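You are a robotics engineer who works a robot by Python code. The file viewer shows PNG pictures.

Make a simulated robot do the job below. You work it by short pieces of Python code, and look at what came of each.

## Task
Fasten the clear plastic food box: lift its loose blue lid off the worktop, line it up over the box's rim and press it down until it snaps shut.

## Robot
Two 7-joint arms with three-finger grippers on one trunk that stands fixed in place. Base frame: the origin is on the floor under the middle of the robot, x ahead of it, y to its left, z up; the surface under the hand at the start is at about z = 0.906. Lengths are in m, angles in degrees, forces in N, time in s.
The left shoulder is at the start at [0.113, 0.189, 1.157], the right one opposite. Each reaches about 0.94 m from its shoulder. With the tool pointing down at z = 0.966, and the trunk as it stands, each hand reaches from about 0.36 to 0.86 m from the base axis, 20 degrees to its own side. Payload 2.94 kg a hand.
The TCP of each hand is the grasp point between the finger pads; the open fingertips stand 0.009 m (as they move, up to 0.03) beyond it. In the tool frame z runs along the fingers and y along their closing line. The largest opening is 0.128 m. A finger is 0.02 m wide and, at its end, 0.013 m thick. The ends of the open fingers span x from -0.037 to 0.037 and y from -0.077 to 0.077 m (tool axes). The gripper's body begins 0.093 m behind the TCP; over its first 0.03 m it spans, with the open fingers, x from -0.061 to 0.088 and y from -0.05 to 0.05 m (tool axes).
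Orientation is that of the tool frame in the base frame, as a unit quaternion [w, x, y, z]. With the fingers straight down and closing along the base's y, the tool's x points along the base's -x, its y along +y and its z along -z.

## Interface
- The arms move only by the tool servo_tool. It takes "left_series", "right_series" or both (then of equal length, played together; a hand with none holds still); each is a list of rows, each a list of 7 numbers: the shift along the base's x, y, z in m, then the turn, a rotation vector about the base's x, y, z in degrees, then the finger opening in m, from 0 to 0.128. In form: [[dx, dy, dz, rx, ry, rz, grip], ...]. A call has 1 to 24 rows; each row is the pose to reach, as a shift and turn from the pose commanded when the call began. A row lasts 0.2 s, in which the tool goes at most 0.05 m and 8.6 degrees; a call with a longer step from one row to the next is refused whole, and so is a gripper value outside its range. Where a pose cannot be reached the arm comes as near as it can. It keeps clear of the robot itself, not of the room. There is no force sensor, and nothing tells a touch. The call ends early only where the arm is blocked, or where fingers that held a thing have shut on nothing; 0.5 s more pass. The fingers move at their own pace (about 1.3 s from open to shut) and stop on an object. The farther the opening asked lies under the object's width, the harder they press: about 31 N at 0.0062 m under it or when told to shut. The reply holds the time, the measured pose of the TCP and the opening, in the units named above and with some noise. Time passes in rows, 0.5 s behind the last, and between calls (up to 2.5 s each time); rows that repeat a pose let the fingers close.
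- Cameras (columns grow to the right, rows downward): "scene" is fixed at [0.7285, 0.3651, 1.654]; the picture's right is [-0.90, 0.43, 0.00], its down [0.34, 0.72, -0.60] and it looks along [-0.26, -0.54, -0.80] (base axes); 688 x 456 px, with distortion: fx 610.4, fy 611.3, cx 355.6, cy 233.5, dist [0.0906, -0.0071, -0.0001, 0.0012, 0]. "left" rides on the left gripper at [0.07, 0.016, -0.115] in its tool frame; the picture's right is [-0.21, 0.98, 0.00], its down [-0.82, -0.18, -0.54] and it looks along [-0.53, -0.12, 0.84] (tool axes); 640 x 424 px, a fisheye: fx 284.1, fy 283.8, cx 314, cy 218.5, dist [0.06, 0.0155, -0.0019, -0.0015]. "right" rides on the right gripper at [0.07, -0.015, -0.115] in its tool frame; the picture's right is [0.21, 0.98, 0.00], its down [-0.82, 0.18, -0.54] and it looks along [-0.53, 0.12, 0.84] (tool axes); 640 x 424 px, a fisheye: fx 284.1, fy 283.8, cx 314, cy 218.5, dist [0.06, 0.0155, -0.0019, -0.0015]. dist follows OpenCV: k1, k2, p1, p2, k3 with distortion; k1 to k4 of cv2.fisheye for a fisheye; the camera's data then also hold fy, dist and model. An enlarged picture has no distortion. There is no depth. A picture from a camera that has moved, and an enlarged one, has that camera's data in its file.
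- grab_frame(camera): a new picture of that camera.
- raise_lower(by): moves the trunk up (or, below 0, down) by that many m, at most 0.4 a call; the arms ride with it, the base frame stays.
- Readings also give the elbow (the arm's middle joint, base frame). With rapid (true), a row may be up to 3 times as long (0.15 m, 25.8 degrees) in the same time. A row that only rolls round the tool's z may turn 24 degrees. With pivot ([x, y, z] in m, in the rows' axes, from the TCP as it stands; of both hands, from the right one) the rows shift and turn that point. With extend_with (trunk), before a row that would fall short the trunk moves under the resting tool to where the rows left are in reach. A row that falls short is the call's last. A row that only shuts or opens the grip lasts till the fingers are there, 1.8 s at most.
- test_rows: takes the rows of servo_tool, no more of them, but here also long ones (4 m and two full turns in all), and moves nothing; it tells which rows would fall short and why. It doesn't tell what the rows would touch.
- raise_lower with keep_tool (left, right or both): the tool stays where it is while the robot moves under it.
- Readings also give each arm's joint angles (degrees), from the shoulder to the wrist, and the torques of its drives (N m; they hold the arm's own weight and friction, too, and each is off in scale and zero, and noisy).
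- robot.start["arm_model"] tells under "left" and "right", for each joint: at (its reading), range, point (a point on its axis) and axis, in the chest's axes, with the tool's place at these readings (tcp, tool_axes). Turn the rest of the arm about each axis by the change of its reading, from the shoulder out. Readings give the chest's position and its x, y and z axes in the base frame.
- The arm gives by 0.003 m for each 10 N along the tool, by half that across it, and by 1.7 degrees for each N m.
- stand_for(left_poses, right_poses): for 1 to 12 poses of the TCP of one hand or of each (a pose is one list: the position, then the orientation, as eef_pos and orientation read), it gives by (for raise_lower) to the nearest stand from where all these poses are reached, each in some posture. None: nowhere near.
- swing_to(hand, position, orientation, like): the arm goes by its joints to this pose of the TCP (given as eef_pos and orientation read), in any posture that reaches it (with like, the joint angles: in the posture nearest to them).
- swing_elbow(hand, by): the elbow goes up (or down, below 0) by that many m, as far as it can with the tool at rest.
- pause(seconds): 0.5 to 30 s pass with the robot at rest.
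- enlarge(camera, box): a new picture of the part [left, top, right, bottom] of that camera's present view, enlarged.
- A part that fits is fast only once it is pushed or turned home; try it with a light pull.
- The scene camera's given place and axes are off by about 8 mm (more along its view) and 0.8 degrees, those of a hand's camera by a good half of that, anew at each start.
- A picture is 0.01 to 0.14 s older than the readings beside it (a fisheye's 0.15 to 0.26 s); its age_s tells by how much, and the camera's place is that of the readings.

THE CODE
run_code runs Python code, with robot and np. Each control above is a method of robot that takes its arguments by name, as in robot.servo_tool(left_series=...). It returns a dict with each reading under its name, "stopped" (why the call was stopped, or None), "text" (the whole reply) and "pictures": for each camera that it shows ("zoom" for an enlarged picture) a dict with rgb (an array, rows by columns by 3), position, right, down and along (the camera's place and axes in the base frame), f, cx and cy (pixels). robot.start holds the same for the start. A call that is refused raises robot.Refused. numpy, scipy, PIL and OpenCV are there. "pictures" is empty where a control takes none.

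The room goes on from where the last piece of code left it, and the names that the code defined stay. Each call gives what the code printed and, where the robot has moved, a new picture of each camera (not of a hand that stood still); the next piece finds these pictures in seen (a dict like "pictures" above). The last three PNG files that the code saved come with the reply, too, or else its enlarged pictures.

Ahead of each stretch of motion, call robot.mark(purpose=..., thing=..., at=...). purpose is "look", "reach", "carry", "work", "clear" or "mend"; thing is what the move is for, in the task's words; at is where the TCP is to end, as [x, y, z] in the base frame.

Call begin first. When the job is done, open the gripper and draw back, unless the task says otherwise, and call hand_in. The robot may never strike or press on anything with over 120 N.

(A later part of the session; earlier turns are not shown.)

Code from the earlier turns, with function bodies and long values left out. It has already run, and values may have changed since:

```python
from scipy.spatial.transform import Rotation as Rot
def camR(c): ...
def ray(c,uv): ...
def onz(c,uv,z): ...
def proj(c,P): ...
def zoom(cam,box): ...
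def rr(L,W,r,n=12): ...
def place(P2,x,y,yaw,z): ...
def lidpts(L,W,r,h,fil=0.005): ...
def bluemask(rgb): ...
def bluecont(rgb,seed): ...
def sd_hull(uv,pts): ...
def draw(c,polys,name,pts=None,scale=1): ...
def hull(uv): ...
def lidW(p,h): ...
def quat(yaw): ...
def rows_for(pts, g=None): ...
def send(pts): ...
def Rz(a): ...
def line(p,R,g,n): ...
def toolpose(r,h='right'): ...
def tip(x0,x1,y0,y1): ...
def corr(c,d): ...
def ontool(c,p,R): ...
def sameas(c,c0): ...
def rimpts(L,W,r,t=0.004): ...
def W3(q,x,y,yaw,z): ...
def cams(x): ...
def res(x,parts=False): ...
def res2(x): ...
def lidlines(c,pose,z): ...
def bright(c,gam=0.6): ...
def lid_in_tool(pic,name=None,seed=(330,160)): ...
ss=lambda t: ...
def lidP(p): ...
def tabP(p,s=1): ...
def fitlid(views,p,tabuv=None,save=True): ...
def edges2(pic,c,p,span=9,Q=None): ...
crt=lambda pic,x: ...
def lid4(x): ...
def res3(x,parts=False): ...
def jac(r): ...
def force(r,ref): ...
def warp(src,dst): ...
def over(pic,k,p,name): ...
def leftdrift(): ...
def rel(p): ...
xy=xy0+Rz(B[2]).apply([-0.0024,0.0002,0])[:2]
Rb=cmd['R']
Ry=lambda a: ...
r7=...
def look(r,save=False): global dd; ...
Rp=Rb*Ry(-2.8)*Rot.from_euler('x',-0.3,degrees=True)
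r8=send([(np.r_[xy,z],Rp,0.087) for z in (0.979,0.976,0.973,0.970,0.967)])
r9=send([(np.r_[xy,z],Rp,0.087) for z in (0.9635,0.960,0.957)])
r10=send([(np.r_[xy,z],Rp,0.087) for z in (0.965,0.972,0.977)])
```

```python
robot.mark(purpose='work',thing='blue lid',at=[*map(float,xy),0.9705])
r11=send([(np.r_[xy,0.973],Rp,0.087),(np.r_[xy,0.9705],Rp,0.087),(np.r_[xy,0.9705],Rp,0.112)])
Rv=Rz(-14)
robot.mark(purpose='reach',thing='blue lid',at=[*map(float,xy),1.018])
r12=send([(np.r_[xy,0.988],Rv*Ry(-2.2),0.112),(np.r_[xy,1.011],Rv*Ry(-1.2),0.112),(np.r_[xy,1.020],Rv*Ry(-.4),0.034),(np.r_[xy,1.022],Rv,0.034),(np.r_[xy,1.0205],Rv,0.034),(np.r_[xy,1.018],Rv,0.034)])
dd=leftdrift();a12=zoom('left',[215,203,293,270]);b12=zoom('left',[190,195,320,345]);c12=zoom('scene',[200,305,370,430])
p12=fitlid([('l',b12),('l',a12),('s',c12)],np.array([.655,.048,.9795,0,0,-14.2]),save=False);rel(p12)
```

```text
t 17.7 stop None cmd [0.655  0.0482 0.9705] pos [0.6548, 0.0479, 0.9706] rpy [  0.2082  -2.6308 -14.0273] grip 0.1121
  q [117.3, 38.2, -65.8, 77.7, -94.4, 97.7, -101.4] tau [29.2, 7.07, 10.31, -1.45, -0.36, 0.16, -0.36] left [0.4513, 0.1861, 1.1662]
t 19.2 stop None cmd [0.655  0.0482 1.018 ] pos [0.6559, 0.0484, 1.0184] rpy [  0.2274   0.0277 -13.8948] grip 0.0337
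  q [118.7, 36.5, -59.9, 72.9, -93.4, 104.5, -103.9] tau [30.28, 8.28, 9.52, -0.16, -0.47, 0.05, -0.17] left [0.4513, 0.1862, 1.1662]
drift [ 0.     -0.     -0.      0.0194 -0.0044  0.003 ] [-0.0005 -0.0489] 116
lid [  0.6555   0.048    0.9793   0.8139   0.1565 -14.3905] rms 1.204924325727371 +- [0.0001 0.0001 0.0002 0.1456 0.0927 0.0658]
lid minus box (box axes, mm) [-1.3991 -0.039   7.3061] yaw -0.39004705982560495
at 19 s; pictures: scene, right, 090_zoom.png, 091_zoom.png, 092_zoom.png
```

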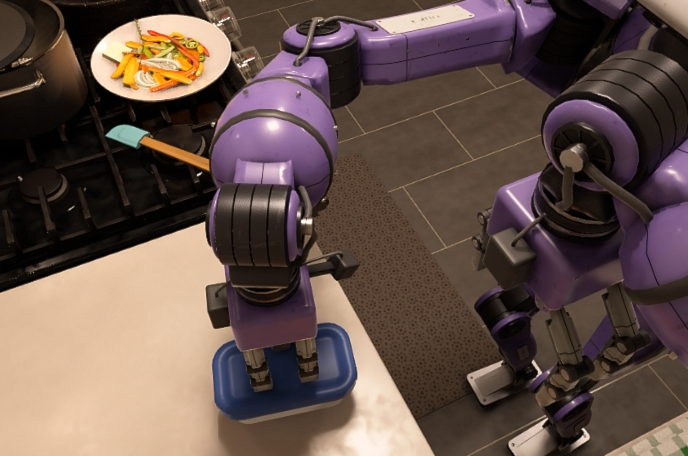

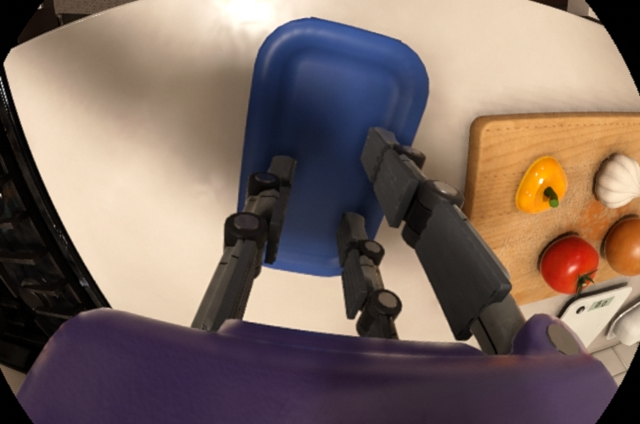

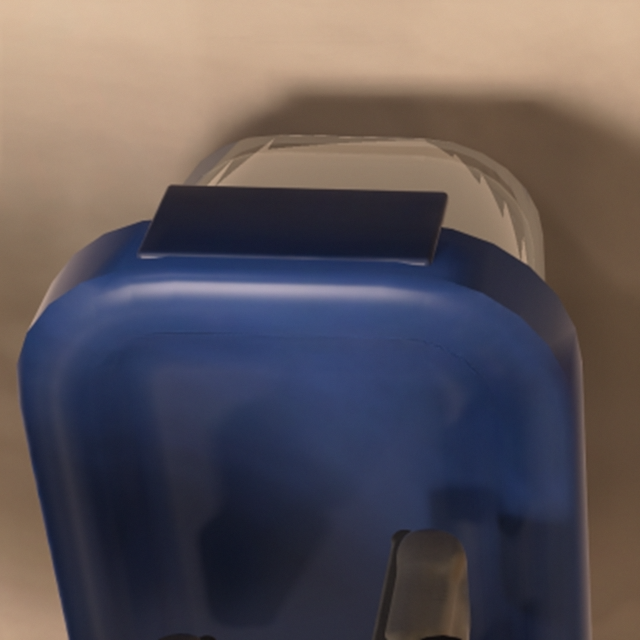

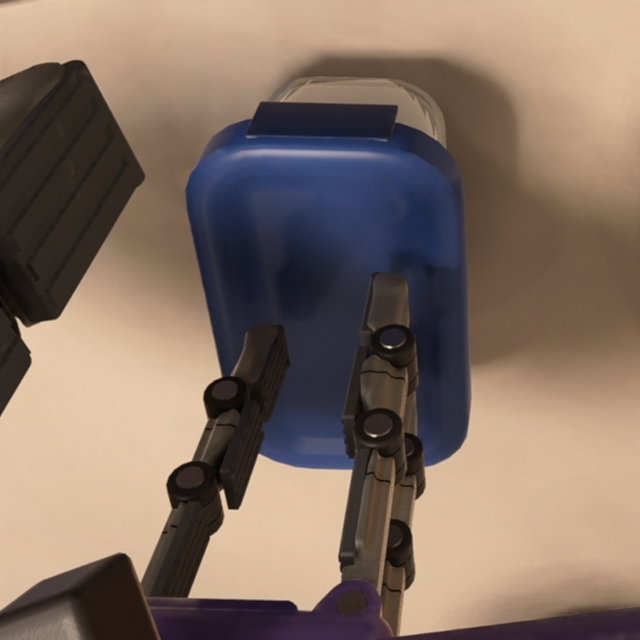

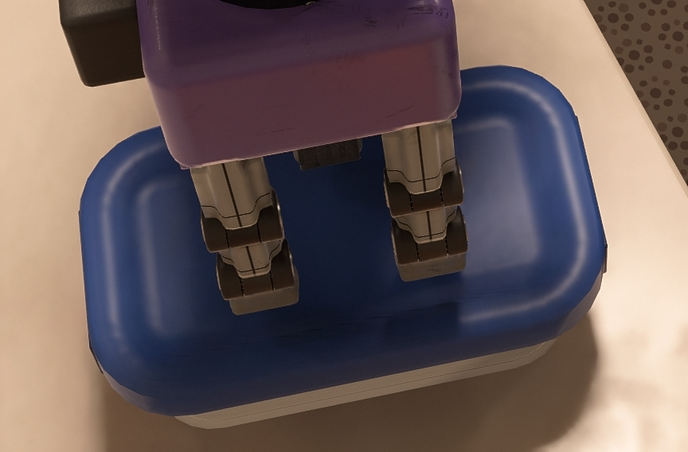

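```python
robot.mark(purpose='work',thing='blue lid',at=[*map(float,xy),0.984])
r13=send([(np.r_[xy,z],Rv,0.034) for z in (1.011,1.005,0.999,0.993,0.988,0.984)])
print('F',force(r13,r12));print(r13['text'])
dd=leftdrift();a13=zoom('left',[215,203,293,270]);b13=zoom('left',[190,195,320,345]);c13=zoom('scene',[200,305,370,430])
p13=fitlid([('l',b13),('l',a13),('s',c13)],np.array([.655,.048,.9785,0,0,-14.2]),save=False);rel(p13)
```

```text
t 20.7 stop None cmd [0.655  0.0482 0.984 ] pos [0.6553, 0.0467, 1.0072] rpy [  0.8514  -0.3578 -13.8975] grip 0.0354
  q [120.0, 37.9, -64.3, 73.7, -90.8, 100.5, -103.8] tau [3.9, -0.73, -3.99, -0.06, 0.61, -0.14, -0.24] left [0.4477, 0.1858, 1.1686]
F [ 1.6868 -4.2239 45.3176]
time_s: 20.7
left_eef_pos: [0.4477, 0.1858, 1.1686]
left_orientation: [0.001, 0.0, 1.0, 0.0]
left_grip_width: 0.1282
left_joint angles: [119.5, 81.6, -44.2, 116.9, 119.4, -115.2, 72.8]
left_joint torques: [11.61, 3.31, 12.42, -3.1, -0.01, -0.1, -0.04]
left_elbow: [0.34, 0.4624, 1.2491]
right_eef_pos: [0.6553, 0.0467, 1.0072]
right_orientation: [0.004, 0.121, 0.993, 0.007]
right_grip_width: 0.0354
right_joint angles: [120.0, 37.9, -64.3, 73.7, -90.8, 100.5, -103.8]
right_joint torques: [3.9, -0.73, -3.99, -0.06, 0.61, -0.14, -0.24]
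right_elbow: [0.477, -0.2315, 1.1779]
right joints allow a turn about the tool's z of: [270.0, -60.0]
trunk travel left (down, up): [-0.357, 0.19]
chest position: [0.0604, -0.001, 1.1506]
chest axes: [[0.8528, 0.0003, -0.5223], [0.0, 1.0, 0.0006], [0.5223, -0.0005, 0.8528]]
drift [-0.0011 -0.0011 -0.0018  0.037  -0.0115 -0.018 ] [0.7096 0.547 ] 116
lid [  0.6554   0.0481   0.9792   0.7319   0.2013 -14.4715] rms 1.1525831592565794 +- [0.0001 0.0001 0.0002 0.1453 0.0916 0.0651]
lid minus box (box axes, mm) [-1.5496  0.0458  7.2058] yaw -0.47101880473572244
at 21 s; pictures: scene, right, left, 096_zoom.png, 097_zoom.png, 098_zoom.png
```

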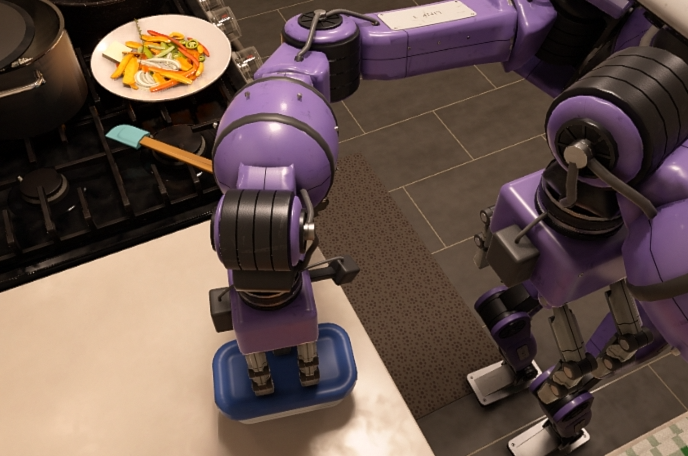

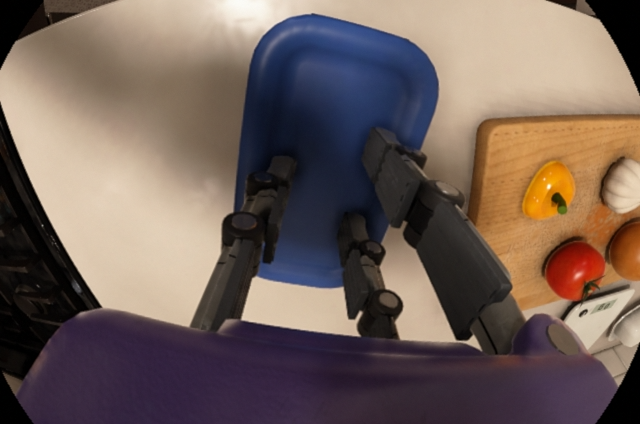

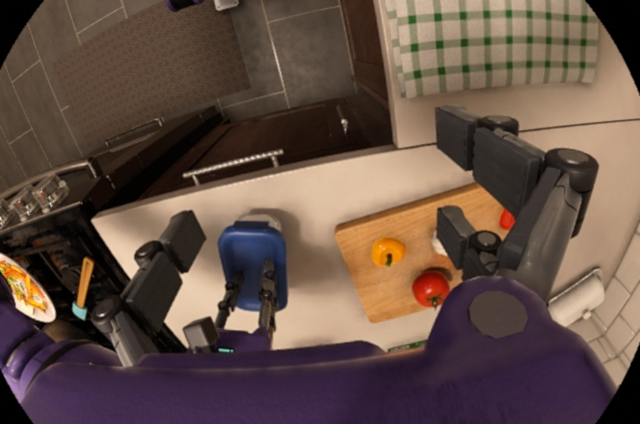

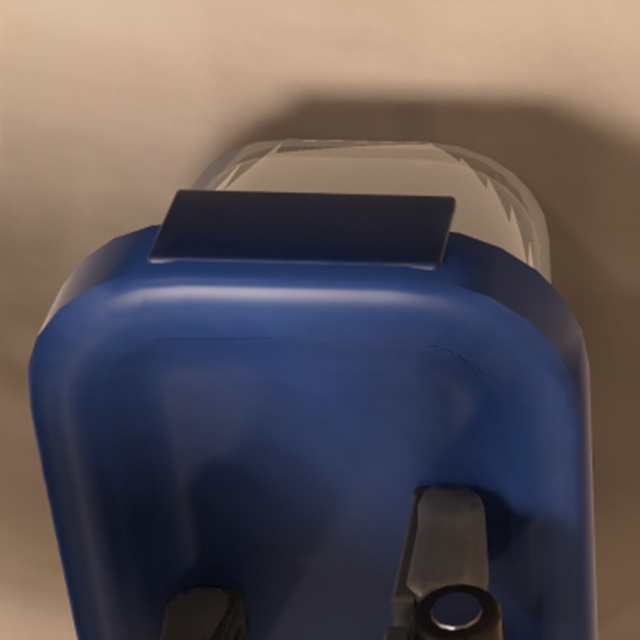

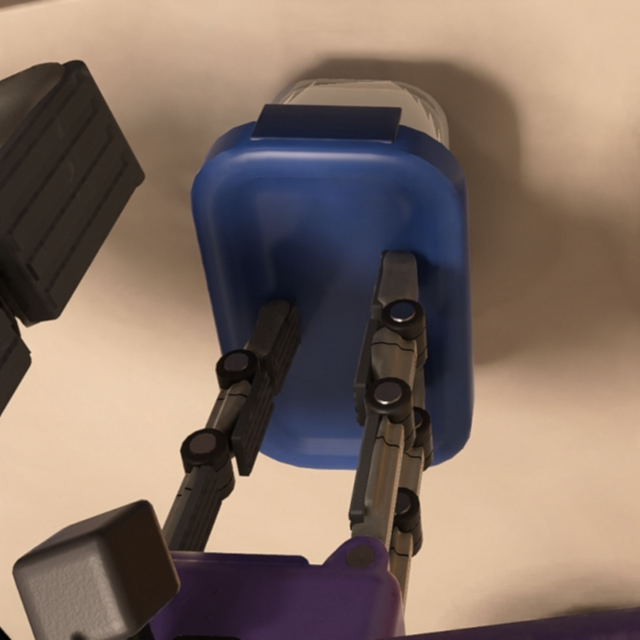

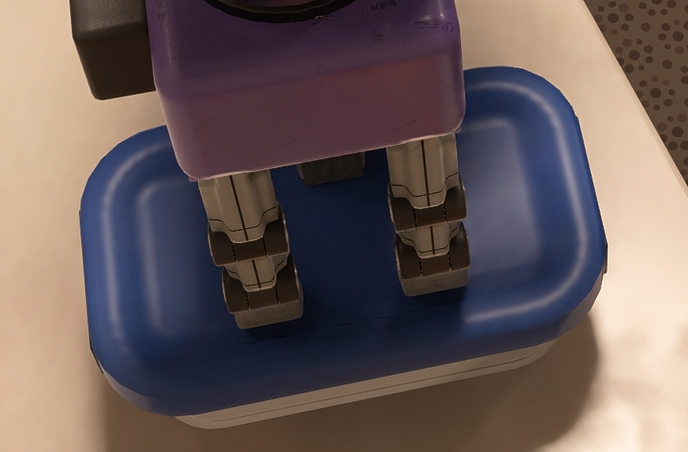

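```python
end=np.array([0.625,-0.03,1.13])
robot.mark(purpose='clear',thing='blue lid',at=[float(v) for v in end])
pts=[]
for z,s,g in ((1.002,0,.034),(1.025,0,.034),(1.055,.1,.128),(1.085,.32,.128),(1.108,.6,.128),(1.123,.85,.128),(1.13,1,.128)):
    pts.append((np.r_[xy+(end[:2]-xy)*s,z],Rv,g))
r14=send(pts)
dd=leftdrift();b14=zoom('left',[190,195,320,345]);c14=zoom('scene',[200,305,370,430])
p14=fitlid([('l',b14),('s',c14)],p13,save=False);rel(p14)
```

```text
t 22.3 stop None cmd [ 0.625 -0.03   1.13 ] pos [0.6438, 0.0187, 1.0901] rpy [  0.2274   0.0279 -14.0085] grip 0.1279
  q [120.0, 38.4, -50.0, 74.6, -94.3, 115.0, -103.8] tau [28.4, 7.31, 8.77, 0.15, -0.39, 0.1, -0.15] left [0.4517, 0.1856, 1.1667]
drift [ 0.0003  0.0003  0.0004 -0.0006 -0.0042  0.0033] [-0.1835 -0.1944] 116
lid [  0.6554   0.048    0.9798   0.8725   0.5595 -14.0978] rms 0.8641748130456476 +- [0.0001 0.0001 0.0002 0.1481 0.1149 0.0763]
lid minus box (box axes, mm) [-1.5067 -0.0728  7.7805] yaw -0.09733467634269388
at 22 s; pictures: scene, right, 102_zoom.png, 103_zoom.png
```

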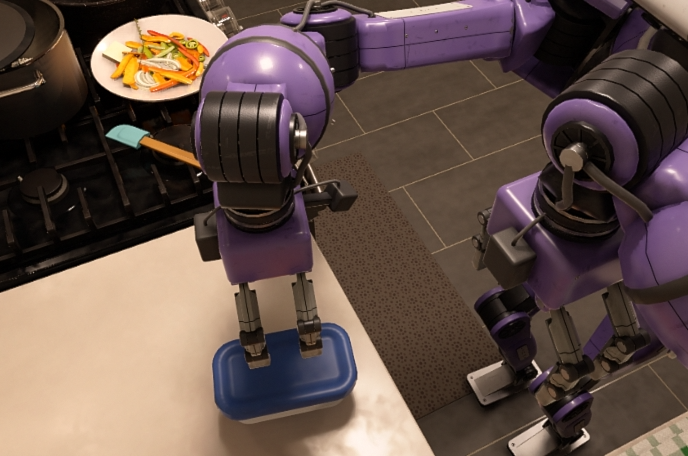

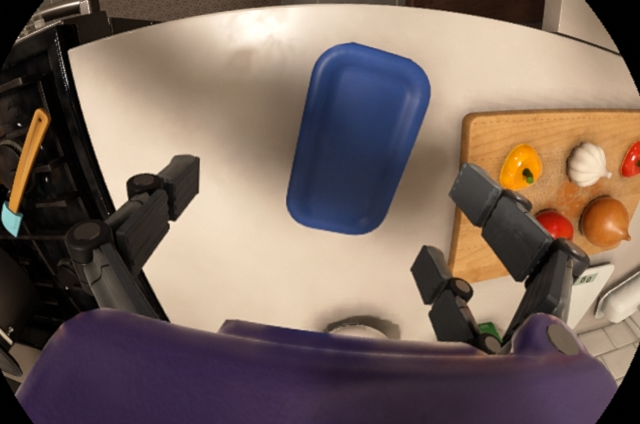

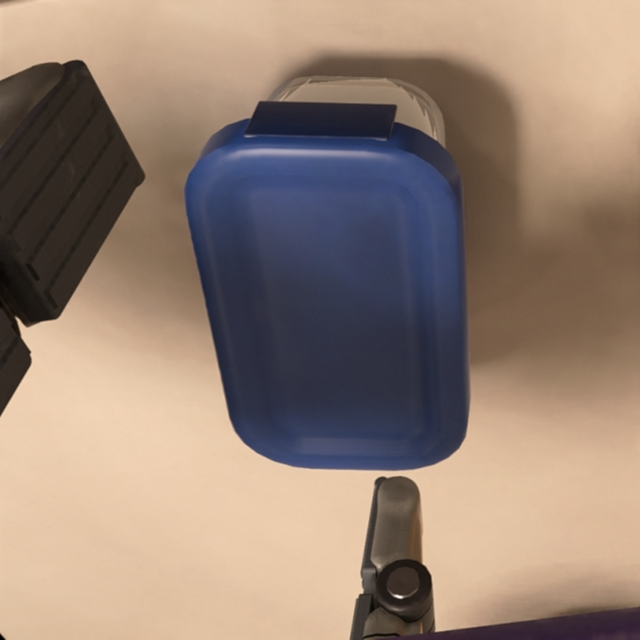

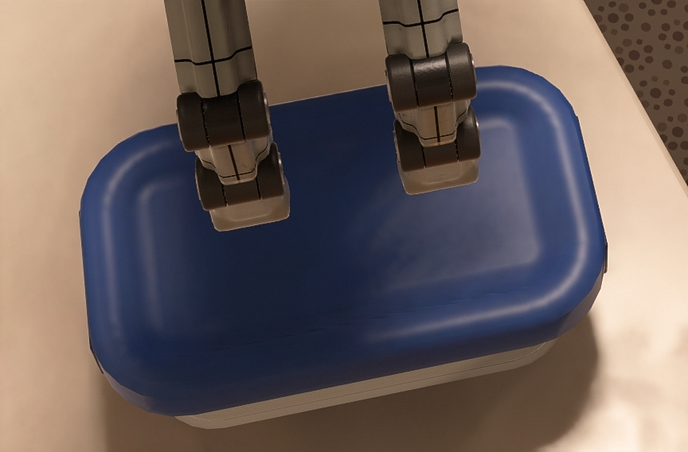

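Request:
hand_in()

```text
Handed in.
```

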